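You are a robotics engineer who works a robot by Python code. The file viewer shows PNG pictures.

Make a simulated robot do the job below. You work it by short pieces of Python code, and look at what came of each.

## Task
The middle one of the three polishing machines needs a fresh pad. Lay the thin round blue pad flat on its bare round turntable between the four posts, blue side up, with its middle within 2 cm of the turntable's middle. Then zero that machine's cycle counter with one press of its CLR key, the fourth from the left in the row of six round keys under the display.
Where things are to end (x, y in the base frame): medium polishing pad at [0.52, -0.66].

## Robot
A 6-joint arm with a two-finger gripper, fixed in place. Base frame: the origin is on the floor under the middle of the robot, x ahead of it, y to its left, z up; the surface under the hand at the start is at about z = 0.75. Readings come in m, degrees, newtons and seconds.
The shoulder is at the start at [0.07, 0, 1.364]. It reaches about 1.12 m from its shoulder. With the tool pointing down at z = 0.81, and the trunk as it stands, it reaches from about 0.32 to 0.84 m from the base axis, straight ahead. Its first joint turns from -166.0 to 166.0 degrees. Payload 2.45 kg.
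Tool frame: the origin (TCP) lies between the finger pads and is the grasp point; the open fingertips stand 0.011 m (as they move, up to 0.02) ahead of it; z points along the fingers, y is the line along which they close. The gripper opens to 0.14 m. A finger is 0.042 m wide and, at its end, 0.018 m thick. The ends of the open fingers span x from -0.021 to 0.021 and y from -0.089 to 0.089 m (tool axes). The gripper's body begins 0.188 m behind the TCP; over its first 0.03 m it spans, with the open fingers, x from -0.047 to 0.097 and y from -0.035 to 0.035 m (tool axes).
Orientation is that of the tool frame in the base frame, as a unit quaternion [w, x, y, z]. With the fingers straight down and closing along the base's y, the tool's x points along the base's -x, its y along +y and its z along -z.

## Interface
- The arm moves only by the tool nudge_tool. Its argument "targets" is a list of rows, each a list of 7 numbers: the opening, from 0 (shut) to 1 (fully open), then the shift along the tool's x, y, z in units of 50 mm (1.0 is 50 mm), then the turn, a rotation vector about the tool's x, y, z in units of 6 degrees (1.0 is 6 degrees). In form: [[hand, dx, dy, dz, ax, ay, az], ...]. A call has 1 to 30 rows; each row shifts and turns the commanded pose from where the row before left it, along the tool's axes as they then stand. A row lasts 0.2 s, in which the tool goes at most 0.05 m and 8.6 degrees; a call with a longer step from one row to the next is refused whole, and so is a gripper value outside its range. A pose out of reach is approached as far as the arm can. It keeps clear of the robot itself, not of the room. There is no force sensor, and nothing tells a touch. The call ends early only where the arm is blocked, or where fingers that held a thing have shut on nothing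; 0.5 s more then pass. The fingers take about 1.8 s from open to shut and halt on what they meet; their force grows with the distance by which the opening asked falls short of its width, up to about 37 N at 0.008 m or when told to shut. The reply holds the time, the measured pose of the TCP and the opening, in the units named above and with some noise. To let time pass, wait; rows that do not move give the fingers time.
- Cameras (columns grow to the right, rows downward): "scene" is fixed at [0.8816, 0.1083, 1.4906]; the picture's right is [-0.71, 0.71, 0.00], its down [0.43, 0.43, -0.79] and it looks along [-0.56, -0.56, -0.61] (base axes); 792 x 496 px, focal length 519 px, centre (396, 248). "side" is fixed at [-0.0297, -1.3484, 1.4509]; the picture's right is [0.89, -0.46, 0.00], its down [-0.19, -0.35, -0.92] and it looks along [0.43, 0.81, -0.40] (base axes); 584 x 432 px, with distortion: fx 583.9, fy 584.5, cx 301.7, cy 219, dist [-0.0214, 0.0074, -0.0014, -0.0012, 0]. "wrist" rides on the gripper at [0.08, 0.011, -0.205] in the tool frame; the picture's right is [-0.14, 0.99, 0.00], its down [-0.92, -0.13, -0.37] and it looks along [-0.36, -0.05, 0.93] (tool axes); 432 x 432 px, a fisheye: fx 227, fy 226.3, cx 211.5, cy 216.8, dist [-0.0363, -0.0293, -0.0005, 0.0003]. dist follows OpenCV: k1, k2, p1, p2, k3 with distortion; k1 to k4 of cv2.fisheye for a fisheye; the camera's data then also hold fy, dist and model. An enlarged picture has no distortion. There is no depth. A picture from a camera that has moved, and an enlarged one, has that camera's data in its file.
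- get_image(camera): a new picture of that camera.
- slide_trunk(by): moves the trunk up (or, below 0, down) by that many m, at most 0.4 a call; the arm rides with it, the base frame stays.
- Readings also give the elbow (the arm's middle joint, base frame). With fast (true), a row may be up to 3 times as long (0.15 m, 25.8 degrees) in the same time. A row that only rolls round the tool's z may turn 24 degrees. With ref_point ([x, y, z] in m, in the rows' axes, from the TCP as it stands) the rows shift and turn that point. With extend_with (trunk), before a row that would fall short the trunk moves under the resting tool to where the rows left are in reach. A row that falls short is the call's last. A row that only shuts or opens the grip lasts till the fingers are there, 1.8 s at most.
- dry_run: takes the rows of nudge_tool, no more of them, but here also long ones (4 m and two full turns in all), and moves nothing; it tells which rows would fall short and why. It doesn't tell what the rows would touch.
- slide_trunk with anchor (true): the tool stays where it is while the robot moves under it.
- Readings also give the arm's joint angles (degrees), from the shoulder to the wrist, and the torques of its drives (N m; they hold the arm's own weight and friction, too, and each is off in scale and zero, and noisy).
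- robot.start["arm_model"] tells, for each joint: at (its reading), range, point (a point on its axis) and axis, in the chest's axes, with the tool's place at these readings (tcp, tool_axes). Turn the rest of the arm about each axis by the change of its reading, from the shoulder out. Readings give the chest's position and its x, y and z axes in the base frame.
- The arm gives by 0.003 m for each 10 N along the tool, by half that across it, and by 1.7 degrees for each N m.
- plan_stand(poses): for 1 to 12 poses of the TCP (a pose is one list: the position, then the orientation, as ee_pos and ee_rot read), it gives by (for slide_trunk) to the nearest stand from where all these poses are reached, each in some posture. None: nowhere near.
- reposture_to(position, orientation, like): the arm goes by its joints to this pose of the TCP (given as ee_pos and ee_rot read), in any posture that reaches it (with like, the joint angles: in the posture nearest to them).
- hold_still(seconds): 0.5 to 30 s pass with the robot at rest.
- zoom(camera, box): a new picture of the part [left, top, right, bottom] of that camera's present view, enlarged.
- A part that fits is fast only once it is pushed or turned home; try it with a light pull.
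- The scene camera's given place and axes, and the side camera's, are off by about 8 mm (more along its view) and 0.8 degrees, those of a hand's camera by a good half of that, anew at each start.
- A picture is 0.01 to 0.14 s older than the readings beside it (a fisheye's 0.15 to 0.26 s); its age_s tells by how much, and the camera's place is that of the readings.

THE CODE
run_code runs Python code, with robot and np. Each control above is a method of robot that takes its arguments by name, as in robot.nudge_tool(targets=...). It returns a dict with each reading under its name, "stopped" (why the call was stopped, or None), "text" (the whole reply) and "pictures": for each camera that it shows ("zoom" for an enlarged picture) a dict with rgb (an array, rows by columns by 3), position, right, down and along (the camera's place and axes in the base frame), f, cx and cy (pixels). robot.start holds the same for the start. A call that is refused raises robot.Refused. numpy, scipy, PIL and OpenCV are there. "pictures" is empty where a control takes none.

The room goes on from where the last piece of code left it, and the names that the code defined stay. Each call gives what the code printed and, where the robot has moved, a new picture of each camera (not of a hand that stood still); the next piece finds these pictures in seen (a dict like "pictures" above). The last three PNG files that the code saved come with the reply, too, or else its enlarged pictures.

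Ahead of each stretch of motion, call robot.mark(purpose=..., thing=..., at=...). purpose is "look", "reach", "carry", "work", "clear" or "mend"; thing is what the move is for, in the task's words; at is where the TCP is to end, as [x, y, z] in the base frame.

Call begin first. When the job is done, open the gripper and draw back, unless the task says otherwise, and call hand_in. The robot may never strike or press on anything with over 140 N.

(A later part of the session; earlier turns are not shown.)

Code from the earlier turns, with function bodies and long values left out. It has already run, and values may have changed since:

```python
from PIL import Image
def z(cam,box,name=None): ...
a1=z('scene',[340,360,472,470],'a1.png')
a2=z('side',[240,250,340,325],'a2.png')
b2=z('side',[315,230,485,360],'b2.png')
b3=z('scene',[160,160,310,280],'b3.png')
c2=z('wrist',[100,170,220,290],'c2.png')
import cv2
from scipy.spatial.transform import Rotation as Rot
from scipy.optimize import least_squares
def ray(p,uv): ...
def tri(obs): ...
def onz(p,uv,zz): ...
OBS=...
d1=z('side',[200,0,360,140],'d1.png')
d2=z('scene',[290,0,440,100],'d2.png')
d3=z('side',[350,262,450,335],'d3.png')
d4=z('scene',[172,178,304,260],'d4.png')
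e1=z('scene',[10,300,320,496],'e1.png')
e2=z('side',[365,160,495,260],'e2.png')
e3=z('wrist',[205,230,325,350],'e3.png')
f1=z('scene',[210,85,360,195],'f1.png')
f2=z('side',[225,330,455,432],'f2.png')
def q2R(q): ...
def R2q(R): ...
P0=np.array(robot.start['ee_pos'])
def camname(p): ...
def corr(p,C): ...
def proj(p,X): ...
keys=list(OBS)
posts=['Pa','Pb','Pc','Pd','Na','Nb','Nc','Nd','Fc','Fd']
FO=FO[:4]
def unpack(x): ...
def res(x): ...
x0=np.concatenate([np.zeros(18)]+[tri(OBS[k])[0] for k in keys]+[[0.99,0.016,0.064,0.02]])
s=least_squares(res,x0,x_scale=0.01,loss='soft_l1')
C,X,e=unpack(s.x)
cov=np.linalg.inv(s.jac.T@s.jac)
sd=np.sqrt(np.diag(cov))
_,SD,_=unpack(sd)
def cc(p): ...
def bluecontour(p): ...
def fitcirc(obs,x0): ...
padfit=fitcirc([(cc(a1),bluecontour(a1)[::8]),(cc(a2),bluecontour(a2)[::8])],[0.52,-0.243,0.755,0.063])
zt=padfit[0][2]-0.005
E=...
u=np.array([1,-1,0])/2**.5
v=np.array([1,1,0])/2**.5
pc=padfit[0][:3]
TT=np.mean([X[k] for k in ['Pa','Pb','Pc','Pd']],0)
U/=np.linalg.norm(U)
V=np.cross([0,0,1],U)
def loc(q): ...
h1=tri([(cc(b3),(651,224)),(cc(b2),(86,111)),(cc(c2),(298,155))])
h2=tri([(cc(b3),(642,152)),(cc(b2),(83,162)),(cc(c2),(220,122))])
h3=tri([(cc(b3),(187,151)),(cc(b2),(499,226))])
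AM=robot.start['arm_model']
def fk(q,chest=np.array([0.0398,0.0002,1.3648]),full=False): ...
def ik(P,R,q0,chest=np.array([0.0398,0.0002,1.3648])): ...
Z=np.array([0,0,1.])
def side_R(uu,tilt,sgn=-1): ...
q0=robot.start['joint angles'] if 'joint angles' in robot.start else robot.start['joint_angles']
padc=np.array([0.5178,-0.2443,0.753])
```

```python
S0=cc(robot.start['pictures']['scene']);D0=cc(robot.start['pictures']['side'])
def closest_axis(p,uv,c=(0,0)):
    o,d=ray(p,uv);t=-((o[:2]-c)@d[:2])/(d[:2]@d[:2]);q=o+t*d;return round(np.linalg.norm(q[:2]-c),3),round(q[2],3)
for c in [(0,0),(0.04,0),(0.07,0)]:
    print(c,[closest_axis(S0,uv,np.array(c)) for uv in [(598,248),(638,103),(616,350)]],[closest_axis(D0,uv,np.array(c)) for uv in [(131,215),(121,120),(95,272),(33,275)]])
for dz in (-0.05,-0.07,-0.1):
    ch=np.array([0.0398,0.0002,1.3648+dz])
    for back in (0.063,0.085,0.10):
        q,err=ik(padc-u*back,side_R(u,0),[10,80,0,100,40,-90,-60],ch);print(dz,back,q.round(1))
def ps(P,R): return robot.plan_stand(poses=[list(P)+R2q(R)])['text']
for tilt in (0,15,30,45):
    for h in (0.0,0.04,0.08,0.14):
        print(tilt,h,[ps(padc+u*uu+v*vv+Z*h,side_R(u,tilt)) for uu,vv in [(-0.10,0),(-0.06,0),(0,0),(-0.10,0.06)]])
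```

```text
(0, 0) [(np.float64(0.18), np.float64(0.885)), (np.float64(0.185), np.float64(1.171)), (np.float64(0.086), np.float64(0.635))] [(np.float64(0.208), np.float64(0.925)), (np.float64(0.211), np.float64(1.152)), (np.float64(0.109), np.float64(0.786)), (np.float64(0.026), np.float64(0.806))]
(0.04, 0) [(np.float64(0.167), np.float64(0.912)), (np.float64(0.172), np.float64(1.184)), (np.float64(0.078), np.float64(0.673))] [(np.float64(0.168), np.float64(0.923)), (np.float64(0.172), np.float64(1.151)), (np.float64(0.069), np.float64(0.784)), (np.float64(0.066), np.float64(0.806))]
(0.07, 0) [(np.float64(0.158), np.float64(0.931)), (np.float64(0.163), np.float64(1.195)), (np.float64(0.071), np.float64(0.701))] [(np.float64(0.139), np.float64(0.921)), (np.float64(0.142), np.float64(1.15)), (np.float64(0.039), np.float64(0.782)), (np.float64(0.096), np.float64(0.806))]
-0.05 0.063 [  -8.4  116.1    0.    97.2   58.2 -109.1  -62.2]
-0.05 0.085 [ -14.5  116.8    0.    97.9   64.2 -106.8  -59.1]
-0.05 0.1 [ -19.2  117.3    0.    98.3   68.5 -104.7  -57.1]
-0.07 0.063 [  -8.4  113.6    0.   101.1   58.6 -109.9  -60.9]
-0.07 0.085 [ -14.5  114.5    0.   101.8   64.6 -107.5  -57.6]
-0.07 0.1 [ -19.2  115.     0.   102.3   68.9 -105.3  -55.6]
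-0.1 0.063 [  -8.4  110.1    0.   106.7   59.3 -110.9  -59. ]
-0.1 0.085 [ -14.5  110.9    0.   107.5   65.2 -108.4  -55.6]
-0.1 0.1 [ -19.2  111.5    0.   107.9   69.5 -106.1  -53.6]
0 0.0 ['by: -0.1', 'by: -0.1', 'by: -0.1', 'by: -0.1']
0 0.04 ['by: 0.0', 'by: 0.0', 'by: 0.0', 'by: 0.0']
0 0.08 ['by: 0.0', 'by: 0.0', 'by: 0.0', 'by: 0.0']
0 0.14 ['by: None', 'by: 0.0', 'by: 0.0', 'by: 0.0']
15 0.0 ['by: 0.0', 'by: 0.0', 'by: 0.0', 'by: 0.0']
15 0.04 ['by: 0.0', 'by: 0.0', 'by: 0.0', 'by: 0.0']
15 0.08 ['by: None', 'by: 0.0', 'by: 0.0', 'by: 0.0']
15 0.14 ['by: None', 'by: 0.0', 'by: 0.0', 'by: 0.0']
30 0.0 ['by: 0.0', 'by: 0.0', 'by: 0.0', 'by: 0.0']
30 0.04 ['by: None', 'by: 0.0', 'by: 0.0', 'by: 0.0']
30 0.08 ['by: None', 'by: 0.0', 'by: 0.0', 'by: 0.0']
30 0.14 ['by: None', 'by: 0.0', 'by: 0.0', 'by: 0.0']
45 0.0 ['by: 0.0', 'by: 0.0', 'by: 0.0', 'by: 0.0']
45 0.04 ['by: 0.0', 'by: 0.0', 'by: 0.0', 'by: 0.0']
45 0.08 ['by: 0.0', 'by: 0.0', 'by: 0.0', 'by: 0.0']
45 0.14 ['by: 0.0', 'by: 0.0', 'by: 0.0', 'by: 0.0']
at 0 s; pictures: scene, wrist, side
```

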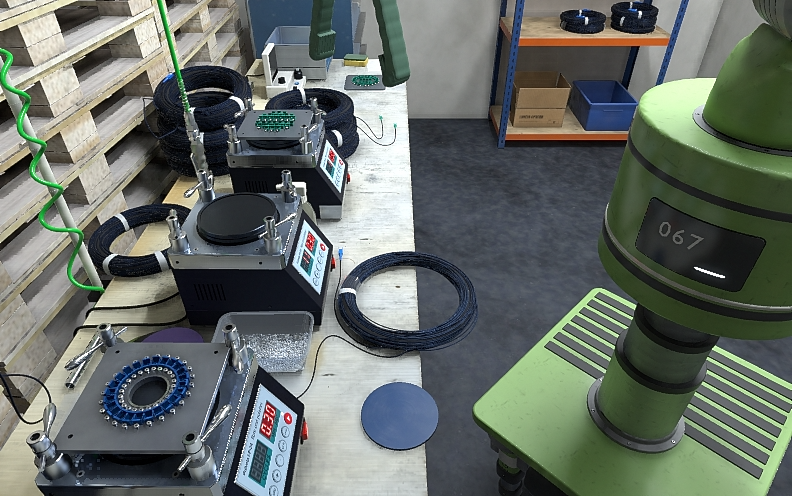

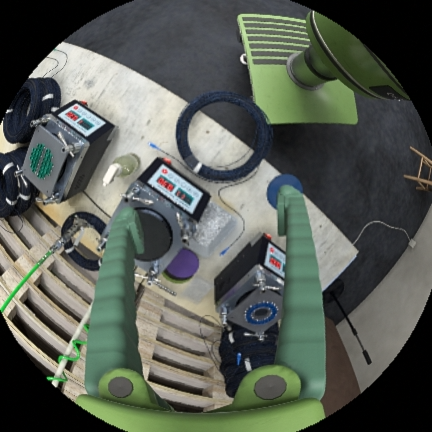

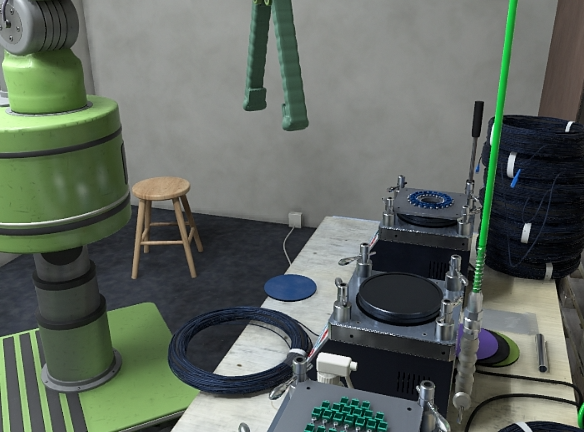

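```python
from scipy.interpolate import CubicSpline, PchipInterpolator
ch=np.array([0.0398,0.0002,1.3648-0.06])
Ppre=padc-u*0.097;Rg=side_R(u,0)
qpre,_=ik(Ppre,Rg,[10,80,0,100,40,-90,-60],ch)
def show(qs,ch):
    for q in qs:
        P,R,pts=fk(q,ch,True);w=pts[5]
        print(np.round(q).astype(int),'P',P.round(3),'uv',np.round([(P-padc)@u,(P-padc)@v],3),'wr',round(np.hypot(w[0]-0.04,w[1]),3),round(w[2],3),'tilt',round(np.degrees(np.arcsin(-R[2,2]))),'yaw',round(np.degrees(np.arctan2(R[1,2],R[0,2]))))
q0=np.array(q0)
show([q0+(qpre-q0)*t for t in np.linspace(0,1,15)],ch)
print(robot.dry_run(targets=[[1,0,0,1,0,0,0]])['text'])
```

```text
[ 57  26   0  96   0  59 -57] P [ 0.379 -0.471  1.177] uv [ 0.062 -0.258] wr 0.581 1.497 tilt 90 yaw 143
[ 51  32   0  96   5  47 -57] P [ 0.465 -0.463  1.112] uv [ 0.118 -0.192] wr 0.6 1.431 tilt 84 yaw -16
[ 46  38   0  97  10  35 -57] P [ 0.541 -0.444  1.049] uv [ 0.157 -0.124] wr 0.611 1.363 tilt 78 yaw -17
[ 41  45   0  97  15  23 -57] P [ 0.604 -0.416  0.988] uv [ 0.182 -0.061] wr 0.614 1.294 tilt 74 yaw -20
[ 35  51   0  97  19  12 -57] P [ 0.65  -0.384  0.927] uv [ 0.193 -0.005] wr 0.609 1.227 tilt 69 yaw -24
[ 30  58   0  97  24   0 -57] P [ 0.68  -0.351  0.87 ] uv [0.19  0.039] wr 0.596 1.16 tilt 65 yaw -30
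[ 25  64   0  98  29 -12 -57] P [ 0.692 -0.32   0.815] uv [0.177 0.07 ] wr 0.576 1.096 tilt 61 yaw -36
[ 19  71   0  98  34 -23 -57] P [ 0.688 -0.291  0.767] uv [0.154 0.087] wr 0.548 1.035 tilt 57 yaw -43
[ 14  77   0  98  39 -35 -57] P [ 0.67  -0.267  0.728] uv [0.124 0.091] wr 0.513 0.978 tilt 51 yaw -49
[  9  84   0  99  44 -47 -57] P [ 0.641 -0.249  0.7  ] uv [0.09  0.084] wr 0.471 0.925 tilt 45 yaw -54
[  3  90   0  99  48 -59 -57] P [ 0.604 -0.234  0.685] uv [0.054 0.068] wr 0.424 0.878 tilt 37 yaw -57
[ -2  97   0  99  53 -70 -57] P [ 0.563 -0.223  0.684] uv [0.017 0.047] wr 0.371 0.837 tilt 29 yaw -57
[ -7 103   0 100  58 -82 -57] P [ 0.523 -0.212  0.696] uv [-0.019  0.027] wr 0.314 0.802 tilt 19 yaw -56
[-13 110   0 100  63 -94 -57] P [ 0.485 -0.197  0.721] uv [-0.057  0.01 ] wr 0.253 0.774 tilt 10 yaw -52
[ -18  116    0  100   68 -105  -57] P [ 0.449 -0.176  0.753] uv [-0.097 -0.   ] wr 0.19 0.753 tilt 0 yaw -45
every row is in reach
at 0 s; pictures: scene, wrist, side
```

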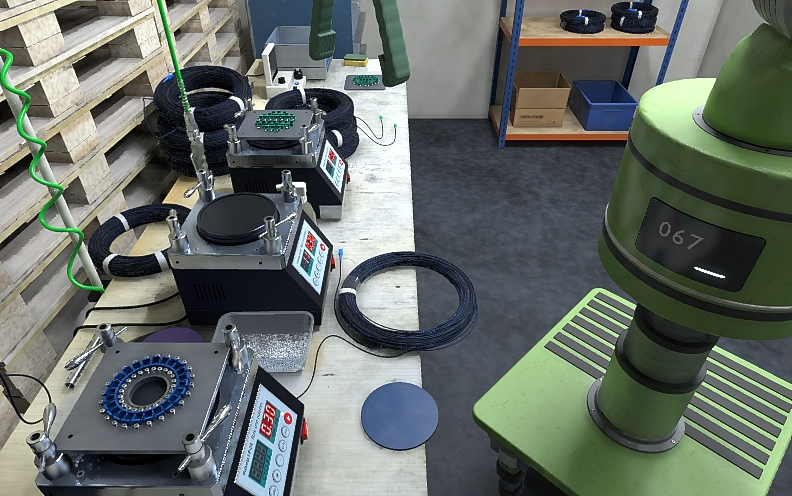

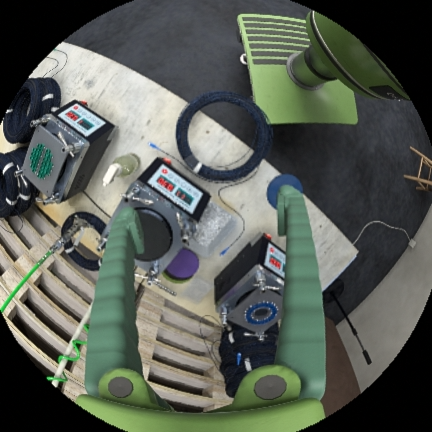

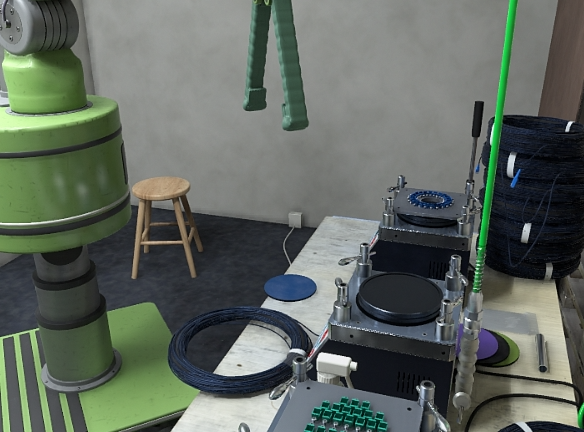

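```python
IDX=[0,1,3,4,5,6]
AX=[np.array(a)/max(np.linalg.norm(a),1e-9) for a in AM['axis']]
def fkv(Q,ch):
    n=len(Q);R=np.tile(np.eye(3),(n,1,1));t=np.zeros((n,3))
    for j,i in enumerate(IDX):
        p=np.array(AM['point'][i])
        Ri=Rot.from_rotvec(AX[i][None]*np.radians(Q[:,j]-AM['at'][i])[:,None]).as_matrix()
        t=np.einsum('nij,nj->ni',R,p-Ri@p)+t;R=R@Ri
    P=R@np.array(AM['tcp'])+t+ch;RR=R@np.array(AM['tool_axes']).T
    return P,RR,P-0.32*RR[:,:,2]
LO=np.array([AM['range'][i][0] for i in IDX])+2;HI=np.array([AM['range'][i][1] for i in IDX])-np.array([2,1,5,2,4,2])
def sdbox2(a,b): return np.hypot(np.maximum(a,0),np.maximum(b,0))+np.minimum(np.maximum(a,b),0)
def drum(W,ch): return sdbox2(np.hypot(W[:,0]-0.04,W[:,1])-0.17,(ch[2]-0.455)-W[:,2])
def optpath(qa,qb,ch,pen,N=24,Q0=None):
    qa=np.array(qa)[IDX];qb=np.array(qb)[IDX]
    def full(x): return np.vstack([qa,x.reshape(-1,6),qb])
    def r(x):
        Q=full(x);P,R,W=fkv(Q,ch)
        return np.concatenate([np.diff(Q,1,0).ravel()*0.03,np.diff(Q,2,0).ravel()*0.25,np.diff(P,1,0).ravel()*30,np.diff(P,2,0).ravel()*80,np.diff(R,1,0).ravel()*4,
          np.maximum(Q-HI,0).ravel(),np.maximum(LO-Q,0).ravel(),np.maximum(0.075-drum(W,ch),0)*200,pen(P,R,W)*200])
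    x0=(np.linspace(qa,qb,N+1) if Q0 is None else Q0)[1:-1].ravel()
    s=least_squares(r,x0,max_nfev=80);Q=np.zeros((N+1,7));Q[:,IDX]=full(s.x);return Q
def pen1(P,R,W):
    d=sdbox2(-0.064-(P-padc)@u,P[:,2]-0.80)
    return np.maximum(0.033-d,0)
Q1=optpath(q0,qpre,ch,pen1);show(Q1,ch)
```

```text
[ 57  26   0  96   0  59 -57] P [ 0.379 -0.471  1.177] uv [ 0.062 -0.258] wr 0.581 1.497 tilt 90 yaw 143
[ 56  24   0 103   2  50 -59] P [ 0.386 -0.457  1.153] uv [ 0.057 -0.243] wr 0.553 1.473 tilt 86 yaw -28
[ 56  22   0 110   5  41 -61] P [ 0.392 -0.442  1.13 ] uv [ 0.051 -0.228] wr 0.524 1.447 tilt 82 yaw -31
[ 55  21   0 116   8  32 -63] P [ 0.399 -0.427  1.107] uv [ 0.045 -0.214] wr 0.496 1.421 tilt 78 yaw -34
[ 53  21   0 122  11  22 -65] P [ 0.405 -0.412  1.085] uv [ 0.039 -0.199] wr 0.468 1.394 tilt 75 yaw -37
[ 51  22   0 127  14  13 -67] P [ 0.41  -0.397  1.063] uv [ 0.032 -0.184] wr 0.442 1.367 tilt 72 yaw -41
[ 49  23   0 132  18   4 -69] P [ 0.416 -0.382  1.042] uv [ 0.025 -0.169] wr 0.419 1.34 tilt 69 yaw -45
[ 45  25   0 136  22  -5 -70] P [ 0.42  -0.366  1.022] uv [ 0.017 -0.155] wr 0.399 1.314 tilt 66 yaw -50
[ 41  28   0 139  27 -14 -71] P [ 0.424 -0.351  1.002] uv [ 0.009 -0.141] wr 0.382 1.288 tilt 63 yaw -55
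[ 36  32   0 141  32 -23 -71] P [ 0.428 -0.335  0.983] uv [ 0.001 -0.128] wr 0.368 1.262 tilt 61 yaw -60
[ 30  36   0 142  36 -31 -71] P [ 0.431 -0.32   0.964] uv [-0.008 -0.115] wr 0.358 1.235 tilt 58 yaw -64
[ 24  41   0 142  41 -38 -70] P [ 0.433 -0.305  0.946] uv [-0.017 -0.103] wr 0.35 1.206 tilt 54 yaw -68
[ 18  47   0 142  47 -45 -68] P [ 0.435 -0.29   0.929] uv [-0.027 -0.091] wr 0.343 1.176 tilt 50 yaw -71
[ 12  53   0 140  52 -51 -67] P [ 0.436 -0.274  0.912] uv [-0.037 -0.079] wr 0.337 1.143 tilt 46 yaw -73
[  5  59   0 138  57 -57 -65] P [ 0.436 -0.259  0.896] uv [-0.047 -0.068] wr 0.33 1.107 tilt 41 yaw -74
[  0  65   0 136  61 -62 -63] P [ 0.436 -0.245  0.88 ] uv [-0.057 -0.058] wr 0.323 1.069 tilt 36 yaw -73
[ -6  72   0 133  66 -67 -61] P [ 0.436 -0.231  0.864] uv [-0.067 -0.049] wr 0.313 1.03 tilt 31 yaw -72
[-11  79   0 129  70 -71 -59] P [ 0.435 -0.218  0.848] uv [-0.077 -0.04 ] wr 0.302 0.989 tilt 26 yaw -70
[-15  85   0 125  73 -75 -58] P [ 0.435 -0.206  0.833] uv [-0.085 -0.032] wr 0.289 0.948 tilt 21 yaw -67
[-19  91   0 121  75 -80 -57] P [ 0.436 -0.196  0.818] uv [-0.092 -0.024] wr 0.274 0.908 tilt 16 yaw -64
[-21  97   0 116  77 -84 -56] P [ 0.438 -0.189  0.803] uv [-0.096 -0.017] wr 0.258 0.87 tilt 12 yaw -61
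[-22 103   0 111  77 -89 -56] P [ 0.441 -0.184  0.789] uv [-0.097 -0.011] wr 0.243 0.834 tilt 8 yaw -57
[-22 108   0 107  75 -94 -56] P [ 0.445 -0.181  0.776] uv [-0.097 -0.007] wr 0.227 0.803 tilt 5 yaw -53
[ -21  112    0  104   72 -100  -56] P [ 0.447 -0.178  0.764] uv [-0.097 -0.003] wr 0.208 0.776 tilt 2 yaw -49
[ -18  116    0  100   68 -105  -57] P [ 0.449 -0.176  0.753] uv [-0.097 -0.   ] wr 0.19 0.753 tilt 0 yaw -45
at 0 s; pictures: none, as the robot has not moved
```

```python
def rows_from(P,R,poses,grips):
    rows=[]
    if np.isscalar(grips): grips=[grips]*len(poses)
    for (p,r),g in zip(poses,grips):
        rows.append([float(g)]+list(R.T@(p-P)/0.05)+list(np.degrees(Rot.from_matrix(R.T@r).as_rotvec())/6));P,R=p,r
    return rows
def orth(R):
    a,_,b=np.linalg.svd(R);return a@b
def steps(rows):
    a=np.array(rows);return np.linalg.norm(a[:,1:4],axis=1).max()*50,np.linalg.norm(a[:,4:],axis=1).max()*6
robot.mark(purpose='reach',thing='blue pad',at=list(map(float,Ppre)))
last=robot.slide_trunk(by=-0.06);print(last['text'])
cP=np.array(last['ee_pos']);cR=q2R(last['ee_rot'])
cs=CubicSpline(np.linspace(0,1,len(Q1)),Q1)
def ease(n,a=0.12):
    t=(np.arange(n)+0.5)/n;w=np.minimum(1,np.minimum(t,1-t)/a+0.15);return np.cumsum(w)/w.sum()
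poses=[fk(cs(t),ch) for t in ease(26)];poses=[(p,orth(r)) for p,r in poses];poses[-1]=(Ppre,Rg)
rows=rows_from(cP,cR,poses,np.maximum(0.35,np.linspace(0.96,0.1,26)))
print(steps(rows));print(robot.dry_run(targets=rows)['text'])
```

```text
time: 1.3
ee_pos: [0.3795, -0.4706, 1.178]
ee_rot: [0.0, 0.0, 1.0, 0.0]
width: 0.1399
joint angles: [56.7, 25.4, 0.0, 95.9, 0.0, 58.7, -56.7]
joint torques: [1.44, -22.41, 0.28, -11.1, 0.16, -0.14, 0.02]
elbow: [0.1894, -0.176, 1.6624]
trunk travel left (down, up): [-0.114, 0.116]
chest position: [0.0392, -0.0007, 1.3035]
chest axes: [[1.0, 0.0, 0.0001], [0.0, 1.0, 0.0], [-0.0001, 0.0, 1.0]]
(np.float64(28.244345213685246), np.float64(5.832706591856342))
every row is in reach
at 1 s; pictures: scene, wrist, side
```

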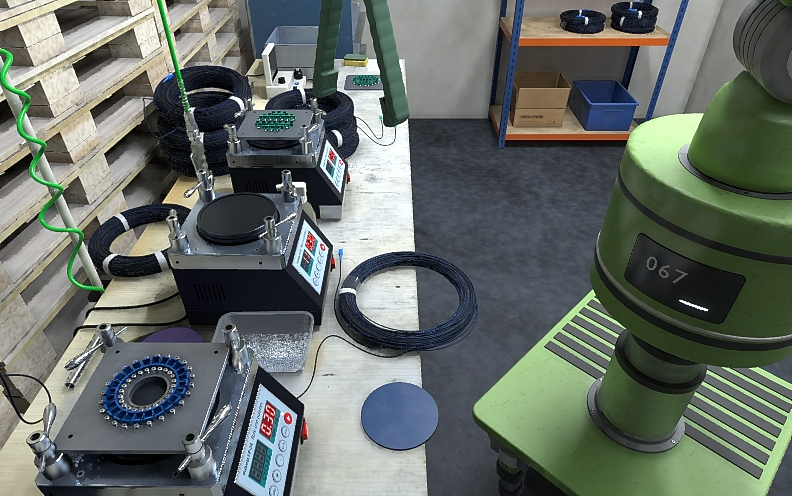

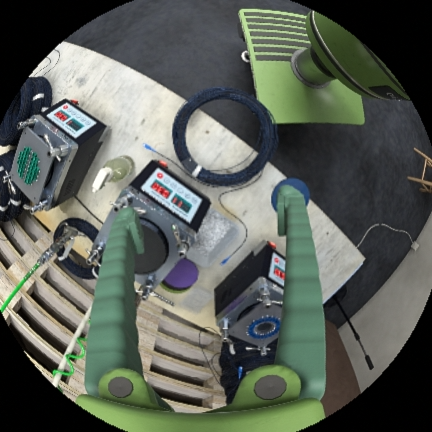

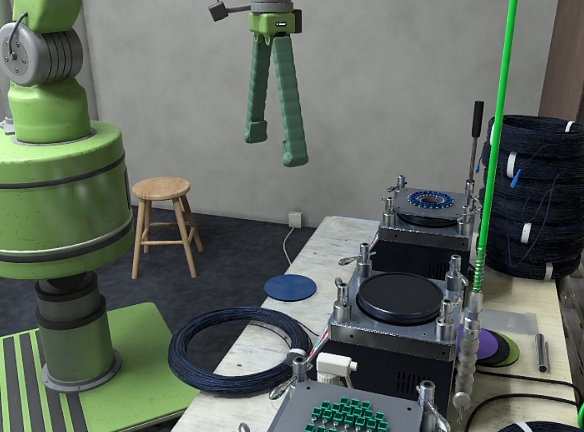

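```python
g0a=robot.zoom(camera='scene',box=[290,40,440,140])['pictures']['zoom'];g0b=robot.zoom(camera='side',box=[225,100,325,175])['pictures']['zoom'];st0=last
robot.mark(purpose='reach',thing='blue pad',at=list(map(float,Ppre)))
last=robot.nudge_tool(targets=rows);print(last['text'])
cP,cR=Ppre.copy(),Rg.copy()
def err():
    print('err mm',(np.array(last['ee_pos'])-cP)*1000,'deg',np.degrees(Rot.from_matrix(cR.T@q2R(last['ee_rot'])).as_rotvec()))
err()
```

```text
time: 6.9
ee_pos: [0.45, -0.1768, 0.7508]
ee_rot: [-0.271, 0.269, -0.653, 0.654]
width: 0.0487
joint angles: [-18.1, 116.2, 0.0, 99.8, 67.9, -105.5, -56.9]
joint torques: [1.55, -18.19, 0.47, 4.31, 0.89, -1.44, 0.06]
elbow: [0.4113, 0.1107, 1.0863]
joints allow a turn about the tool's z of: [220.0, -110.0]
trunk travel left (down, up): [-0.114, 0.116]
chest position: [0.0394, -0.0009, 1.3035]
chest axes: [[1.0, 0.0, -0.0001], [0.0, 1.0, 0.0002], [0.0001, -0.0002, 1.0]]
err mm [ 0.7894 -1.0894 -2.2   ] deg [0.1369 0.1031 0.1187]
at 7 s; pictures: scene, wrist, side, 104_zoom.png, 105_zoom.png
```

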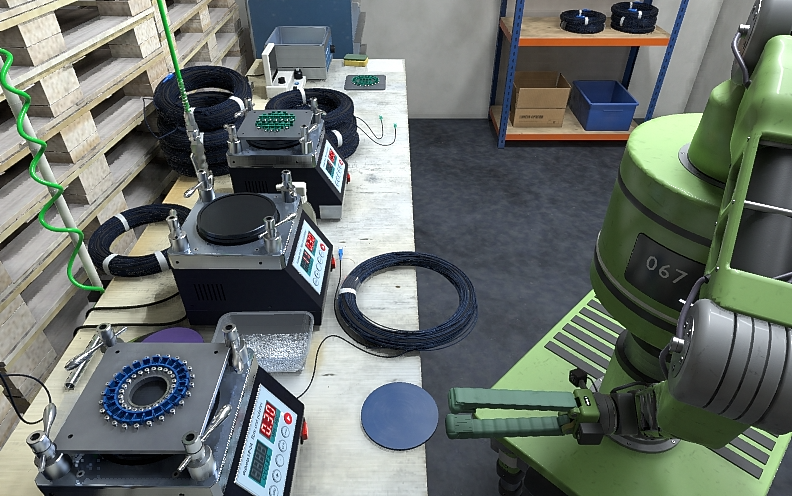

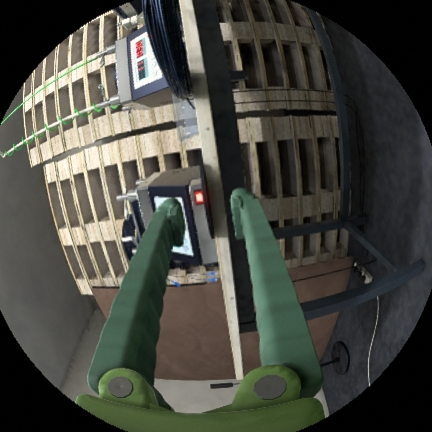

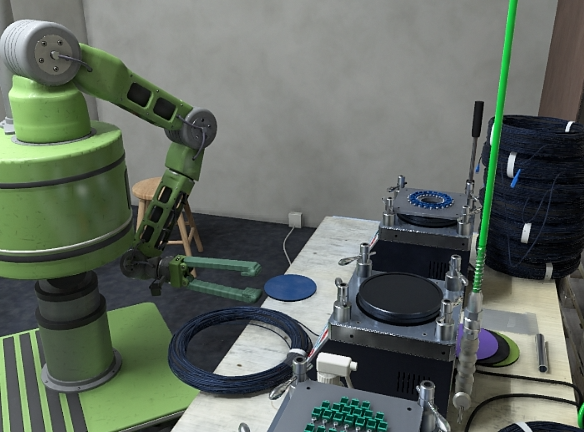

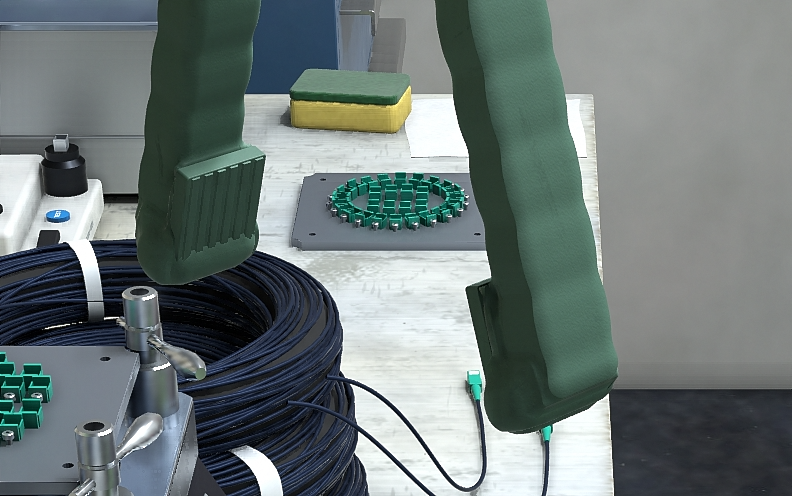

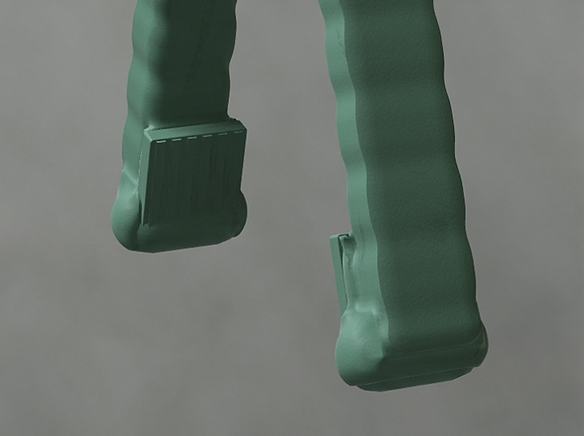

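```python
st1=last
g1=z('scene',[390,370,522,452],'g1.png')
g2=z('side',[215,245,315,320],'g2.png')
g3=z('wrist',[160,170,260,270],'g3.png')
Pm=np.array(last['ee_pos']);Rm=q2R(last['ee_rot'])
for p in (g1,g2,g3):
    print([proj(cc(p),Pm+Rm@np.array(t)).round().tolist() for t in [(0,0,0),(0.021,-0.024,0.02),(-0.021,-0.024,0.02),(0.021,0.024,0.02),(-0.021,0.024,0.02)]], proj(cc(p),padc-u*0.0635))
```

```text
g1.png (496, 792, 3) {'position': array([0.8816, 0.1083, 1.4906]), 'right': array([-0.7082,  0.706 ,  0.    ]), 'down': array([ 0.4332,  0.4346, -0.7896]), 'along': array([-0.5575, -0.5592, -0.6136]), 'f': 3111.9, 'cx': 36.0, 'cy': -730.0, 'age_s': 0.109}
g2.png (436, 584, 3) {'position': array([-0.0297, -1.3484,  1.4509]), 'right': array([ 0.8859, -0.4639,  0.    ]), 'down': array([-0.1851, -0.3535, -0.9169]), 'along': array([ 0.4253,  0.8123, -0.3991]), 'f': 3394.1, 'cx': 505.2, 'cy': -151.2, 'age_s': 0.107}
g3.png (432, 432, 3) {'position': array([ 0.247 , -0.0862,  0.7381]), 'right': array([ 0.1004,  0.0953, -0.9904]), 'down': array([0.393 , 0.9106, 0.1275]), 'along': array([ 0.914 , -0.4021,  0.054 ]), 'f': 939.7, 'cx': 222.8, 'cy': 201.3, 'age_s': 0.177}
[[408.0, 273.0], [334.0, 154.0], [347.0, 287.0], [324.0, 259.0], [335.0, 392.0]] [290.7119 268.6165]
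[[222.0, 218.0], [246.0, 197.0], [283.0, 152.0], [250.0, 298.0], [286.0, 251.0]] [293.4944 224.0209]
[[212.0, 203.0], [107.0, 110.0], [135.0, 259.0], [295.0, 84.0], [313.0, 237.0]] [205.2911 161.7948]
at 7 s; pictures: g1.png, g2.png, g3.png
```

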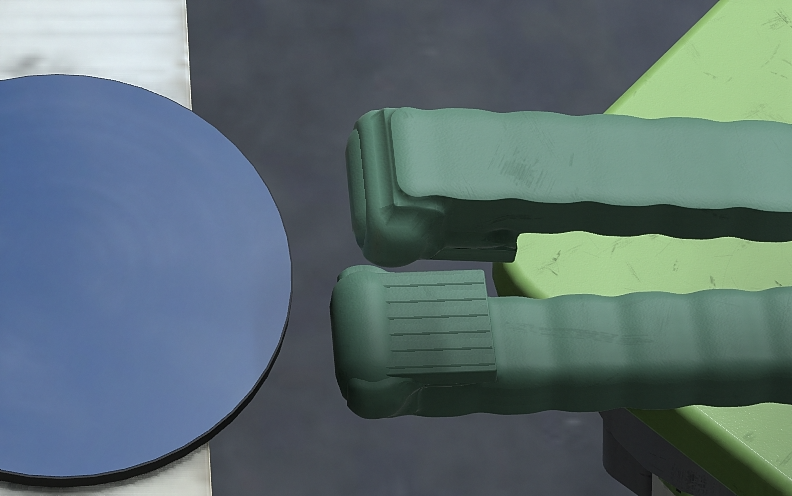

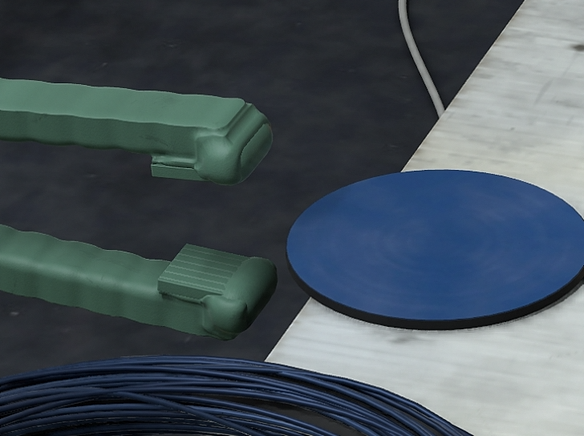

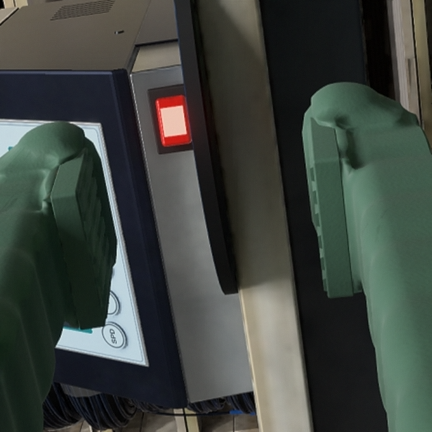

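```python
def pose(st): return np.array(st['ee_pos']),q2R(st['ee_rot'])
# finger pad rear corners in tool frame: (state, group, pic, uv, sx, sy)
FT=[(robot.start,0,d1,(197,281),1,1),(robot.start,0,d1,(248,279),-1,1),(robot.start,0,d2,(172,183),-1,-1),(robot.start,0,d2,(251,163),1,-1),
(st0,0,g0b,(150,142),1,1),(st0,0,g0b,(246,131),-1,1),(st0,0,g0a,(189,181),-1,-1),(st0,0,g0a,(266,156),1,-1),
(st1,1,g1,(484,270),1,1),(st1,1,g1,(496,372),-1,1),(st1,1,g2,(159,280),1,1),(st1,1,g2,(186,244),-1,1),(st1,1,g3,(311,118),1,1),(st1,1,g3,(328,297),-1,1),
(st1,1,g1,(514,262),-1,-1),(st1,1,g2,(152,176),1,-1),(st1,1,g3,(79,157),1,-1),(st1,1,g3,(104,327),-1,-1)]
OBS.pop('pad',None);keys=list(OBS)
padpts=[(a1,bluecontour(a1)[::60]),(a2,bluecontour(a2)[::45])]
def res(x):
    C,X,e=unpack(x);r=[]
    for i,s in enumerate([1,1,0.55]):
        r+=list(C[i,:3]/(s*np.array([.005,.005,.008])))+list(C[i,3:]/(s*np.radians(0.5)))
    cache={}
    def c_(p):
        if id(p) not in cache: cache[id(p)]=corr(p,C)
        return cache[id(p)]
    for k in keys:
        for p,uv in OBS[k]: r+=list((proj(c_(p),X[k])-uv)/1.0)
    for k in posts: r.append((X[k][2]-e[0])/0.0005)
    for st,g,p,uv,sx,sy in FT:
        P,R=pose(st);t=e[5+3*g:8+3*g]*[sx,sy,1]
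        r+=list((proj(c_(p),P+R@t)-uv)/2)
    for p,pts in padpts:
        for uv in pts: r.append((np.linalg.norm(onz(c_(p),uv,e[3])[:2]-e[1:3])-e[4])/0.0008)
    th=np.linspace(-0.6,0.6,25)
    circ=np.array([e[1],e[2],e[3]])+0.0635*(-np.cos(th)[:,None]*u+np.sin(th)[:,None]*v)
    pp=proj(c_(g3),circ)
    for uv in [(193,150),(207,240)]: r.append((np.interp(uv[1],pp[:,1],pp[:,0])-uv[0])/1.5)
    for k in ['plus','minus','CLR','STOP','play']: r.append((X[k][2]-X['SPD'][2])/0.0005)
    return np.array(r)
x0=np.concatenate([C.ravel()]+[X[k] for k in keys]+[[0.995,0.5178,-0.2443,0.7555,0.063,0.015,0.064,-0.028,0.015,0.022,-0.022]])
s=least_squares(res,x0,x_scale=0.01,loss='soft_l1');C,X,e=unpack(s.x);xba=s.x
print(s.cost,e);print(C[:,:3],np.degrees(C[:,3:]))
sd=np.sqrt(np.diag(np.linalg.inv(s.jac.T@s.jac)));_,SD,se=unpack(sd);print(se)
for k in ['Pa','Pb','Pc','Pd','CLR','sb','sd']: print(k,X[k],SD[k])
for st,g,p,uv,sx,sy in FT:
    P,R=pose(st);print(np.round(proj(cc(p),P+R@(e[5+3*g:8+3*g]*[sx,sy,1]))-uv,1),end=' ')
pc=e[1:4];zt=e[3]-0.005
E=[onz(cc(a1),uv,zt) for uv in [(462,0),(467,120),(481,380),(486,495)]]+[onz(cc(a2),uv,zt) for uv in [(358,0),(256,142),(164,269),(119,331)]]
print('\nedge',[round((q-pc)@u,4) for q in E]);print('tcp rel pad',(Pm-pc)@u,(Pm-pc)@v)
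print('tip',(onz(cc(g1),(332,320),Pm[2]-0.033)-Pm)@u)
```

```text
46.48564674145322 [ 0.9951  0.5197 -0.2428  0.7547  0.0629  0.0156  0.0625 -0.0269  0.0182  0.0251 -0.0239]
[[ 0.001   0.0048  0.0031]
 [ 0.0061 -0.0023  0.0005]
 [ 0.0031  0.001  -0.0019]] [[ 0.1981  0.1519  0.2057]
 [ 0.6007 -0.1839 -0.0646]
 [ 0.1685  0.0497  0.1751]]
[0.0011 0.001  0.0011 0.0004 0.0002 0.0003 0.001  0.0016 0.0009 0.0004 0.0015]
Pa [ 0.5235 -0.7735  0.995 ] [0.0014 0.0015 0.0011]
Pb [ 0.4103 -0.6569  0.9951] [0.001  0.0011 0.0011]
Pc [ 0.5232 -0.5469  0.9951] [0.0009 0.001  0.0011]
Pd [ 0.6368 -0.6633  0.9952] [0.0014 0.0014 0.0011]
CLR [ 0.4173 -0.566   0.8329] [0.001  0.0011 0.0009]
sb [ 0.4252 -0.6825  0.9338] [0.0011 0.0011 0.0009]
sd [ 0.6224 -0.6387  0.9342] [0.0012 0.0012 0.001 ]
[0.  3.1] [0.5 0.3] [-0.7  0.1] [ 0.9 -0.9] [0.2 0. ] [-1.8 -0.3] [ 0.3 -0.4] [0.1 0.3] [ -3.  -10.3] [0.3 2.6] [-4.9  2.6] [ 1.4 -2.4] [-0.  21.5] [ 0.3 -1.3] [-0.3  2.8] [-3.1  1.7] [-6.4 14.3] [ 0.7 -3.3] 
edge [np.float64(-0.0389), np.float64(-0.0384), np.float64(-0.0386), np.float64(-0.0383), np.float64(-0.0378), np.float64(-0.0375), np.float64(-0.0376), np.float64(-0.0377)]
tcp rel pad -0.095918564470581 -0.0026171071822033336
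tip 0.018972204858752662
at 7 s; pictures: none, as the robot has not moved
```

```python
FT=[f for f in FT if not (f[2] is g3 and f[4]==1)]
s=least_squares(res,xba,x_scale=0.01,loss='soft_l1');C,X,e=unpack(s.x);xba=s.x
print(s.cost,e);print(C[:,:3],np.degrees(C[:,3:]))
for k in ['Pa','Pb','Pc','Pd','CLR','sb','sd']: print(k,X[k])
for st,g,p,uv,sx,sy in FT:
    P,R=pose(st);print(np.round(proj(cc(p),P+R@(e[5+3*g:8+3*g]*[sx,sy,1]))-uv,1),end=' ')
pc=e[1:4];zt=e[3]-0.005
E=[onz(cc(a1),uv,zt) for uv in [(462,0),(467,120),(481,380),(486,495)]]+[onz(cc(a2),uv,zt) for uv in [(358,0),(256,142),(164,269),(119,331)]]
print('\nedge',[round((q-pc)@u,4) for q in E]);print('tcp rel pad',(Pm-pc)@u,(Pm-pc)@v)
print('tip',(onz(cc(g1),(332,320),Pm[2]-0.033)-Pm)@u)
```

```text
15.434458404551783 [ 0.9946  0.5185 -0.243   0.7549  0.0628  0.0156  0.0625 -0.0268  0.016   0.025  -0.0246]
[[ 0.0003  0.004   0.0045]
 [ 0.006  -0.0012  0.0004]
 [ 0.0031 -0.0014 -0.0017]] [[ 0.1864  0.2217  0.138 ]
 [ 0.6358 -0.2096  0.0579]
 [ 0.0709 -0.0221  0.1711]]
Pa [ 0.5222 -0.7739  0.9944]
Pb [ 0.4091 -0.6574  0.9946]
Pc [ 0.522  -0.5475  0.9946]
Pd [ 0.6356 -0.6639  0.9946]
CLR [ 0.416  -0.5665  0.8325]
sb [ 0.4241 -0.6827  0.9334]
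sd [ 0.6211 -0.6391  0.9336]
[0.1 2.9] [ 0.6 -0.1] [-0.8  0.3] [ 1.  -0.7] [ 0.8 -0.5] [-1.3 -0.9] [-0.   0.1] [-0.1  0.8] [-1.3  0.3] [ 0.2 -0.4] [-2.  -0.3] [ 0.2 -0.3] [0.4 0.9] [-0.2  0.3] [-0.4 -0.6] [ 0.  -1.1] 
edge [np.float64(-0.0388), np.float64(-0.0384), np.float64(-0.0386), np.float64(-0.0383), np.float64(-0.0378), np.float64(-0.0376), np.float64(-0.0377), np.float64(-0.0378)]
tcp rel pad -0.09524302039705006 -0.0015603188667050755
tip 0.018273568404585005
at 7 s; pictures: none, as the robot has not moved
```

```python
padc=np.array([0.5185,-0.243,0.7526])
def lin(P,R,P1,R1,n,a=0.3):
    rv=Rot.from_matrix(R.T@R1).as_rotvec()
    return [(P+(P1-P)*t,R@Rot.from_rotvec(rv*t).as_matrix()) for t in ease(n,a)]
cP=np.array(last['ee_pos'])
Pg=padc-u*0.0608
robot.mark(purpose='reach',thing='blue pad',at=list(map(float,Pg)))
rows=rows_from(cP,cR,lin(cP,cR,Pg,Rg,5),[0.33,0.29,0.25,0.2,0.16])+[[0,0,0,0,0,0,0]]
last=robot.nudge_tool(targets=rows);print(last['text']);cP=Pg.copy();err()
st2=last
h1=z('scene',[350,370,482,460],'h1.png')
h2=z('side',[225,245,325,320],'h2.png')
h3=z('wrist',[160,170,260,270],'h3.png')
```

```text
time: 9.4
ee_pos: [0.474, -0.1989, 0.7536]
ee_rot: [-0.273, 0.271, -0.651, 0.654]
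width: 0.005
joint angles: [-8.4, 114.8, 0.0, 99.0, 58.3, -109.7, -61.8]
joint torques: [1.63, -18.33, 0.31, 2.92, 0.86, -1.52, 0.09]
elbow: [0.4306, 0.051, 1.0948]
joints allow a turn about the tool's z of: [230.0, -110.0]
trunk travel left (down, up): [-0.114, 0.116]
chest position: [0.0393, -0.0007, 1.3035]
chest axes: [[1.0, 0.0, 0.0], [0.0, 1.0, 0.0], [0.0, 0.0, 1.0]]
err mm [-1.5079  1.1079  1.    ] deg [ 0.2867 -0.2584  0.0567]
h1.png (496, 792, 3) {'position': array([0.8816, 0.1083, 1.4906]), 'right': array([-0.7082,  0.706 ,  0.    ]), 'down': array([ 0.4332,  0.4346, -0.7896]), 'along': array([-0.5575, -0.5592, -0.6136]), 'f': 2858.3, 'cx': 285.8, 'cy': -672.4, 'age_s': 0.11}
h2.png (436, 584, 3) {'position': array([-0.0297, -1.3484,  1.4509]), 'right': array([ 0.8859, -0.4639,  0.    ]), 'down': array([-0.1851, -0.3535, -0.9169]), 'along': array([ 0.4253,  0.8123, -0.3991]), 'f': 3394.1, 'cx': 447.2, 'cy': -151.2, 'age_s': 0.108}
h3.png (432, 432, 3) {'position': array([ 0.2741, -0.1112,  0.7407]), 'right': array([ 0.0996,  0.0931, -0.9906]), 'down': array([0.3869, 0.9137, 0.1248]), 'along': array([ 0.9167, -0.3958,  0.055 ]), 'f': 939.7, 'cx': 222.8, 'cy': 201.3, 'age_s': 0.178}
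at 9 s; pictures: scene, wrist, side, h1.png, h2.png, h3.png
```

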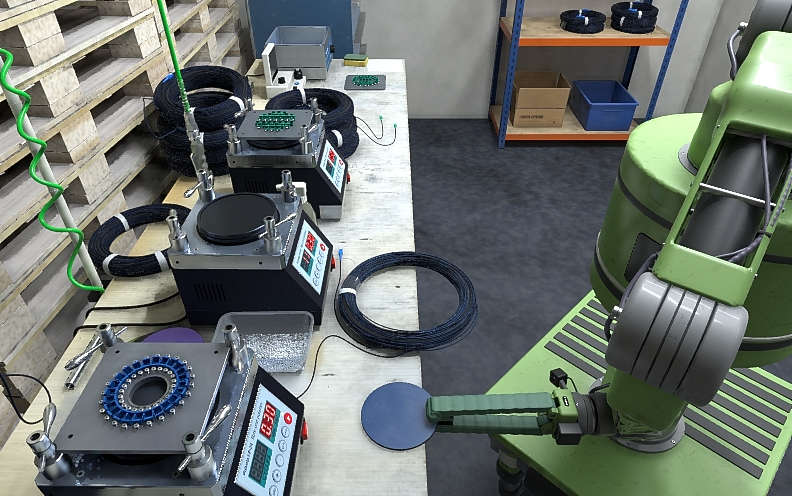

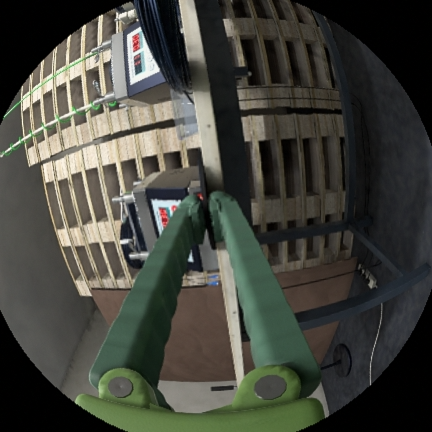

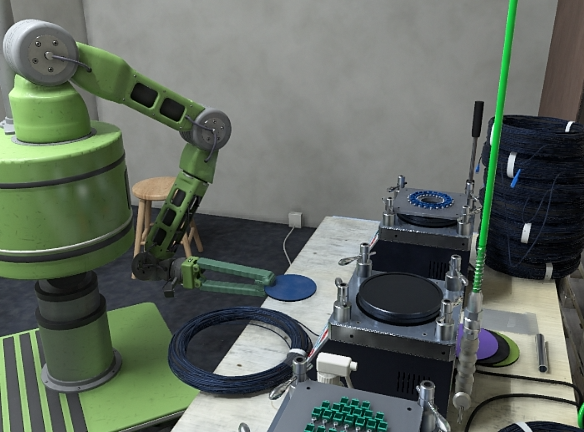

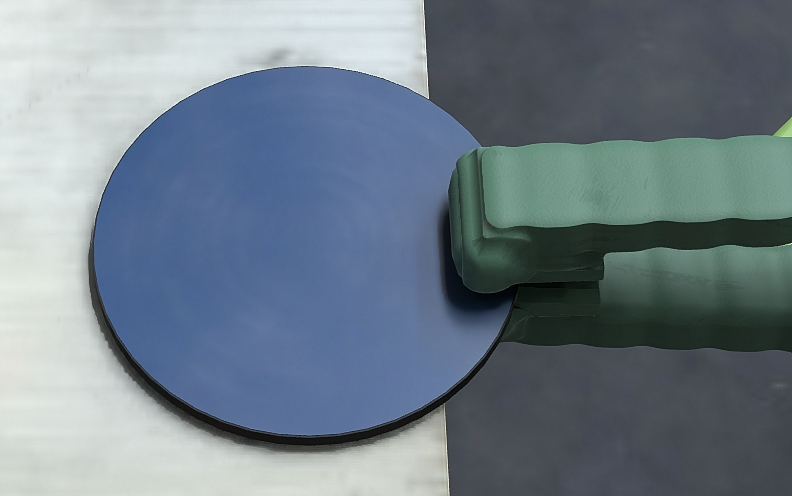

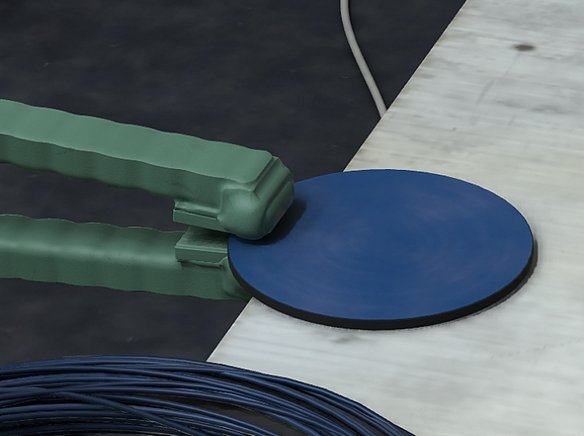

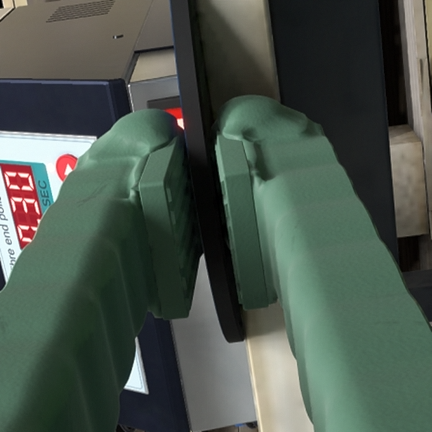

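```python
cP=np.array(last['ee_pos'])
P1=cP+Z*0.04+u*0.018-v*0.005
rows=rows_from(cP,cR,lin(cP,cR,P1,Rg,5),0)
print(robot.dry_run(targets=rows)['text'])
robot.mark(purpose='carry',thing='blue pad',at=list(map(float,P1)))
last=robot.nudge_tool(targets=rows);print(last['text']);cP=P1.copy();err()
st3=last
h1=z('scene',[330,350,472,450],'h1.png')
h2=z('side',[235,230,335,305],'h2.png')
h3=z('wrist',[160,140,260,260],'h3.png')
```

```text
every row is in reach
time: 10.9
ee_pos: [0.4842, -0.2143, 0.7942]
ee_rot: [-0.272, 0.271, -0.653, 0.653]
width: 0.005
joint angles: [-3.2, 109.4, 0.0, 106.5, 54.0, -113.2, -61.7]
joint torques: [1.11, -19.53, 0.12, 3.27, 1.01, -1.82, 0.05]
elbow: [0.4492, 0.0206, 1.1292]
joints allow a turn about the tool's z of: [230.0, -110.0]
trunk travel left (down, up): [-0.114, 0.116]
chest position: [0.0393, -0.0005, 1.3035]
chest axes: [[1.0, 0.0, 0.0], [0.0, 1.0, -0.0001], [0.0, 0.0001, 1.0]]
err mm [1.0076 0.8635 0.6   ] deg [ 0.031  -0.1525  0.0749]
h1.png (496, 792, 3) {'position': array([0.8816, 0.1083, 1.4906]), 'right': array([-0.7082,  0.706 ,  0.    ]), 'down': array([ 0.4332,  0.4346, -0.7896]), 'along': array([-0.5575, -0.5592, -0.6136]), 'f': 2572.5, 'cx': 371.2, 'cy': -505.9, 'age_s': 0.094}
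h2.png (436, 584, 3) {'position': array([-0.0297, -1.3484,  1.4509]), 'right': array([ 0.8859, -0.4639,  0.    ]), 'down': array([-0.1851, -0.3535, -0.9169]), 'along': array([ 0.4253,  0.8123, -0.3991]), 'f': 3394.1, 'cx': 388.9, 'cy': -63.8, 'age_s': 0.092}
h3.png (432, 432, 3) {'position': array([ 0.2793, -0.1283,  0.7809]), 'right': array([ 0.0992,  0.0959, -0.9904]), 'down': array([0.3875, 0.913 , 0.1272]), 'along': array([ 0.9165, -0.3964,  0.0534]), 'f': 772.1, 'cx': 221.5, 'cy': 279.6, 'age_s': 0.195}
at 11 s; pictures: scene, wrist, side, h1.png, h2.png, h3.png
```

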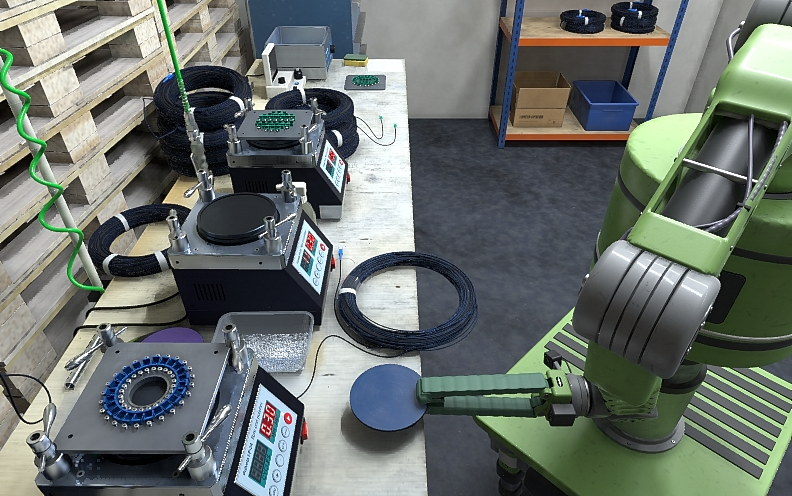

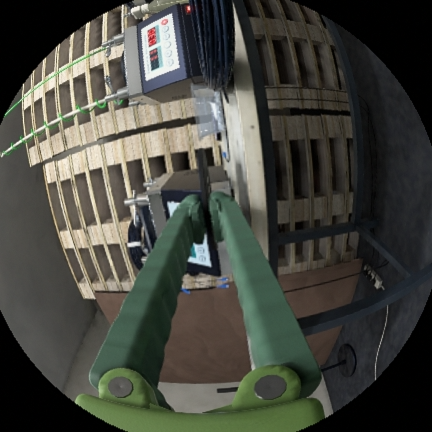

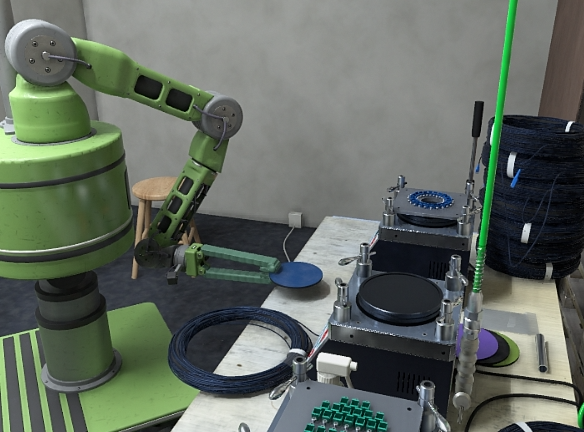

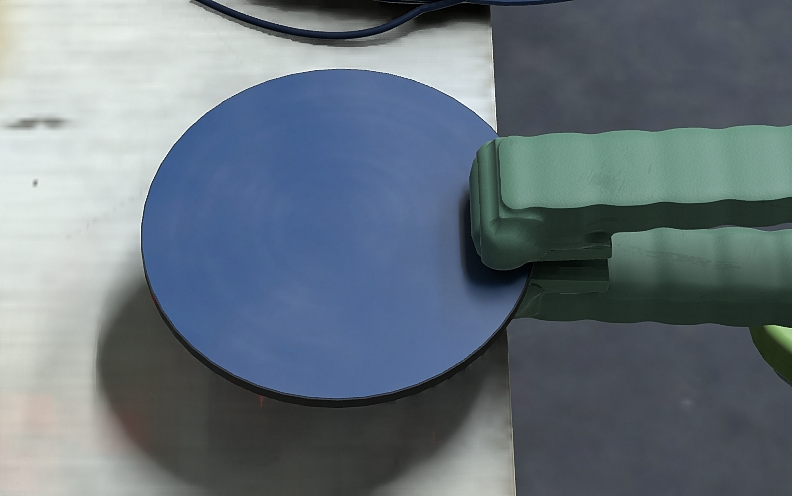

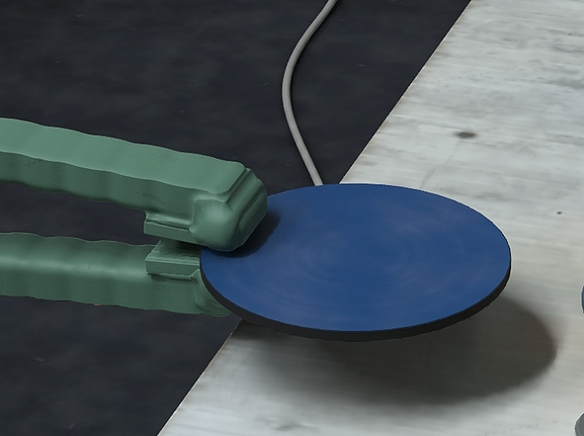

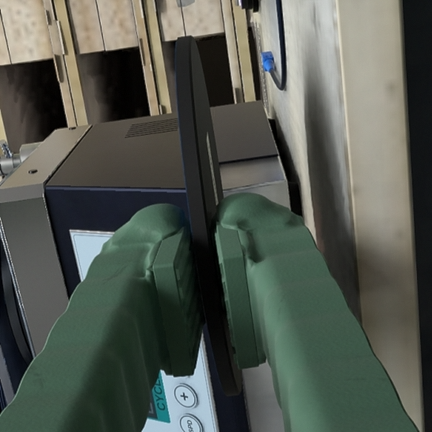

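```python
def padedge(p,step=6):
    c=bluecontour(p);im=p['rgb'].astype(int)
    green=((im[...,1]-im[...,0]>8)&(im[...,1]>=im[...,2])).astype(np.uint8)
    green=cv2.morphologyEx(green,cv2.MORPH_OPEN,np.ones((7,7)))
    g=cv2.dilate(green,np.ones((41,41)))
    H,W=g.shape
    return np.array([q for q in c if not g[int(q[1]),int(q[0])] and 2<q[0]<W-3 and 2<q[1]<H-3])[::step]
def fitdisc(obs,c0,n0=(0,0),rad=0.0628):
    def r(x):
        n=np.array([x[3],x[4],1]);n/=np.linalg.norm(n);o=[]
        for p,pts in obs:
            for uv in pts:
                a,d=ray(p,uv);q=a+d*((x[:3]-a)@n)/(d@n);o.append(np.linalg.norm(q-x[:3])-rad)
        return np.array(o)*1000
    s=least_squares(r,np.r_[c0,n0],loss='soft_l1',f_scale=0.3,x_scale=0.01);s=least_squares(r,s.x,loss='cauchy',f_scale=0.3,x_scale=0.01)
    n=np.array([s.x[3],s.x[4],1]);return s.x[:3],n/np.linalg.norm(n),np.median(np.abs(s.fun))
Pm,Rm=pose(last)
c,n,er=fitdisc([(cc(h1),padedge(h1)),(cc(h2),padedge(h2))],Pm+u*0.062)
print(c,n,er,'in tool',Rm.T@(c-Pm),Rm.T@n)
def onplane(p,uv,P,n):
    a,d=ray(p,uv);return a+d*((P-a)@n)/(d@n)
for nm,o in [('top x-',[(h1,(503,206)),(h2,(247,164))]),('top x+',[(h1,(499,139)),(h2,(222,190))])]:
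    q,r_=tri([(cc(p),uv) for p,uv in o]);print(nm,Rm.T@(q-Pm),r_)
for uv in [(0,143),(100,163),(222,190),(238,205),(243,225),(225,249)]: print(uv,Rm.T@(onplane(cc(h2),uv,Pm+Rm[:,0]*0.016,Rm[:,0])-Pm))
TT=np.mean([X[k] for k in ['Pa','Pb','Pc','Pd']],0)
U=(X['Pa']+X['Pd']-X['Pb']-X['Pc']);U[2]=0;U/=np.linalg.norm(U);V=np.cross([0,0,1],U);print(TT,U)
print('tt inner',fitcirc([(cc(d4),[(168,245),(430,96),(604,180),(260,135)]),(cc(d3),[(73,165),(270,70),(523,200),(440,107)])],[0.52,-0.66,0.955,0.07]))
for nm,o in [('hc',[(b3,(651,224)),(b2,(86,111)),(c2,(298,155))]),('hb',[(b3,(642,152)),(b2,(83,162)),(c2,(220,122))])]:
    print(nm,loc(tri([(cc(p),uv) for p,uv in o])[0]))
def bright(p,g=0.5): return (255*(p['rgb']/255.)**g).astype(np.uint8)
Image.fromarray(bright(d4)).resize((1584,992),Image.BICUBIC).save('t1.png');Image.fromarray(bright(d3)).resize((1168,872),Image.BICUBIC).save('t2.png')
```

```text
[ 0.5261 -0.259   0.7957] [ 0.0039 -0.0047  1.    ] 0.1151302894441264 in tool [ 0.0021 -0.0015  0.0612] [-0.0008 -1.      0.0066]
top x- [-0.0116 -0.0282  0.0101] [0.0002, 0.0002]
top x+ [ 0.0142 -0.0286  0.0094] [0.0006, 0.0006]
(0, 143) [ 0.016  -0.0367 -0.0875]
(100, 163) [ 0.016  -0.034  -0.0434]
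(222, 190) [ 0.016  -0.0296  0.0094]
(238, 205) [ 0.016  -0.0238  0.0162]
(243, 225) [ 0.016  -0.015   0.0181]
(225, 249) [ 0.016  -0.0028  0.0101]
[ 0.5223 -0.6607  0.9945] [ 0.6974 -0.7167  0.    ]
tt inner (array([ 0.5228, -0.6608,  0.9537,  0.0648]), np.float64(0.20265211522589233))
hc [-0.1173  0.0322  0.9722]
hb [-0.1042 -0.0244  0.9728]
at 11 s; pictures: t1.png, t2.png
```

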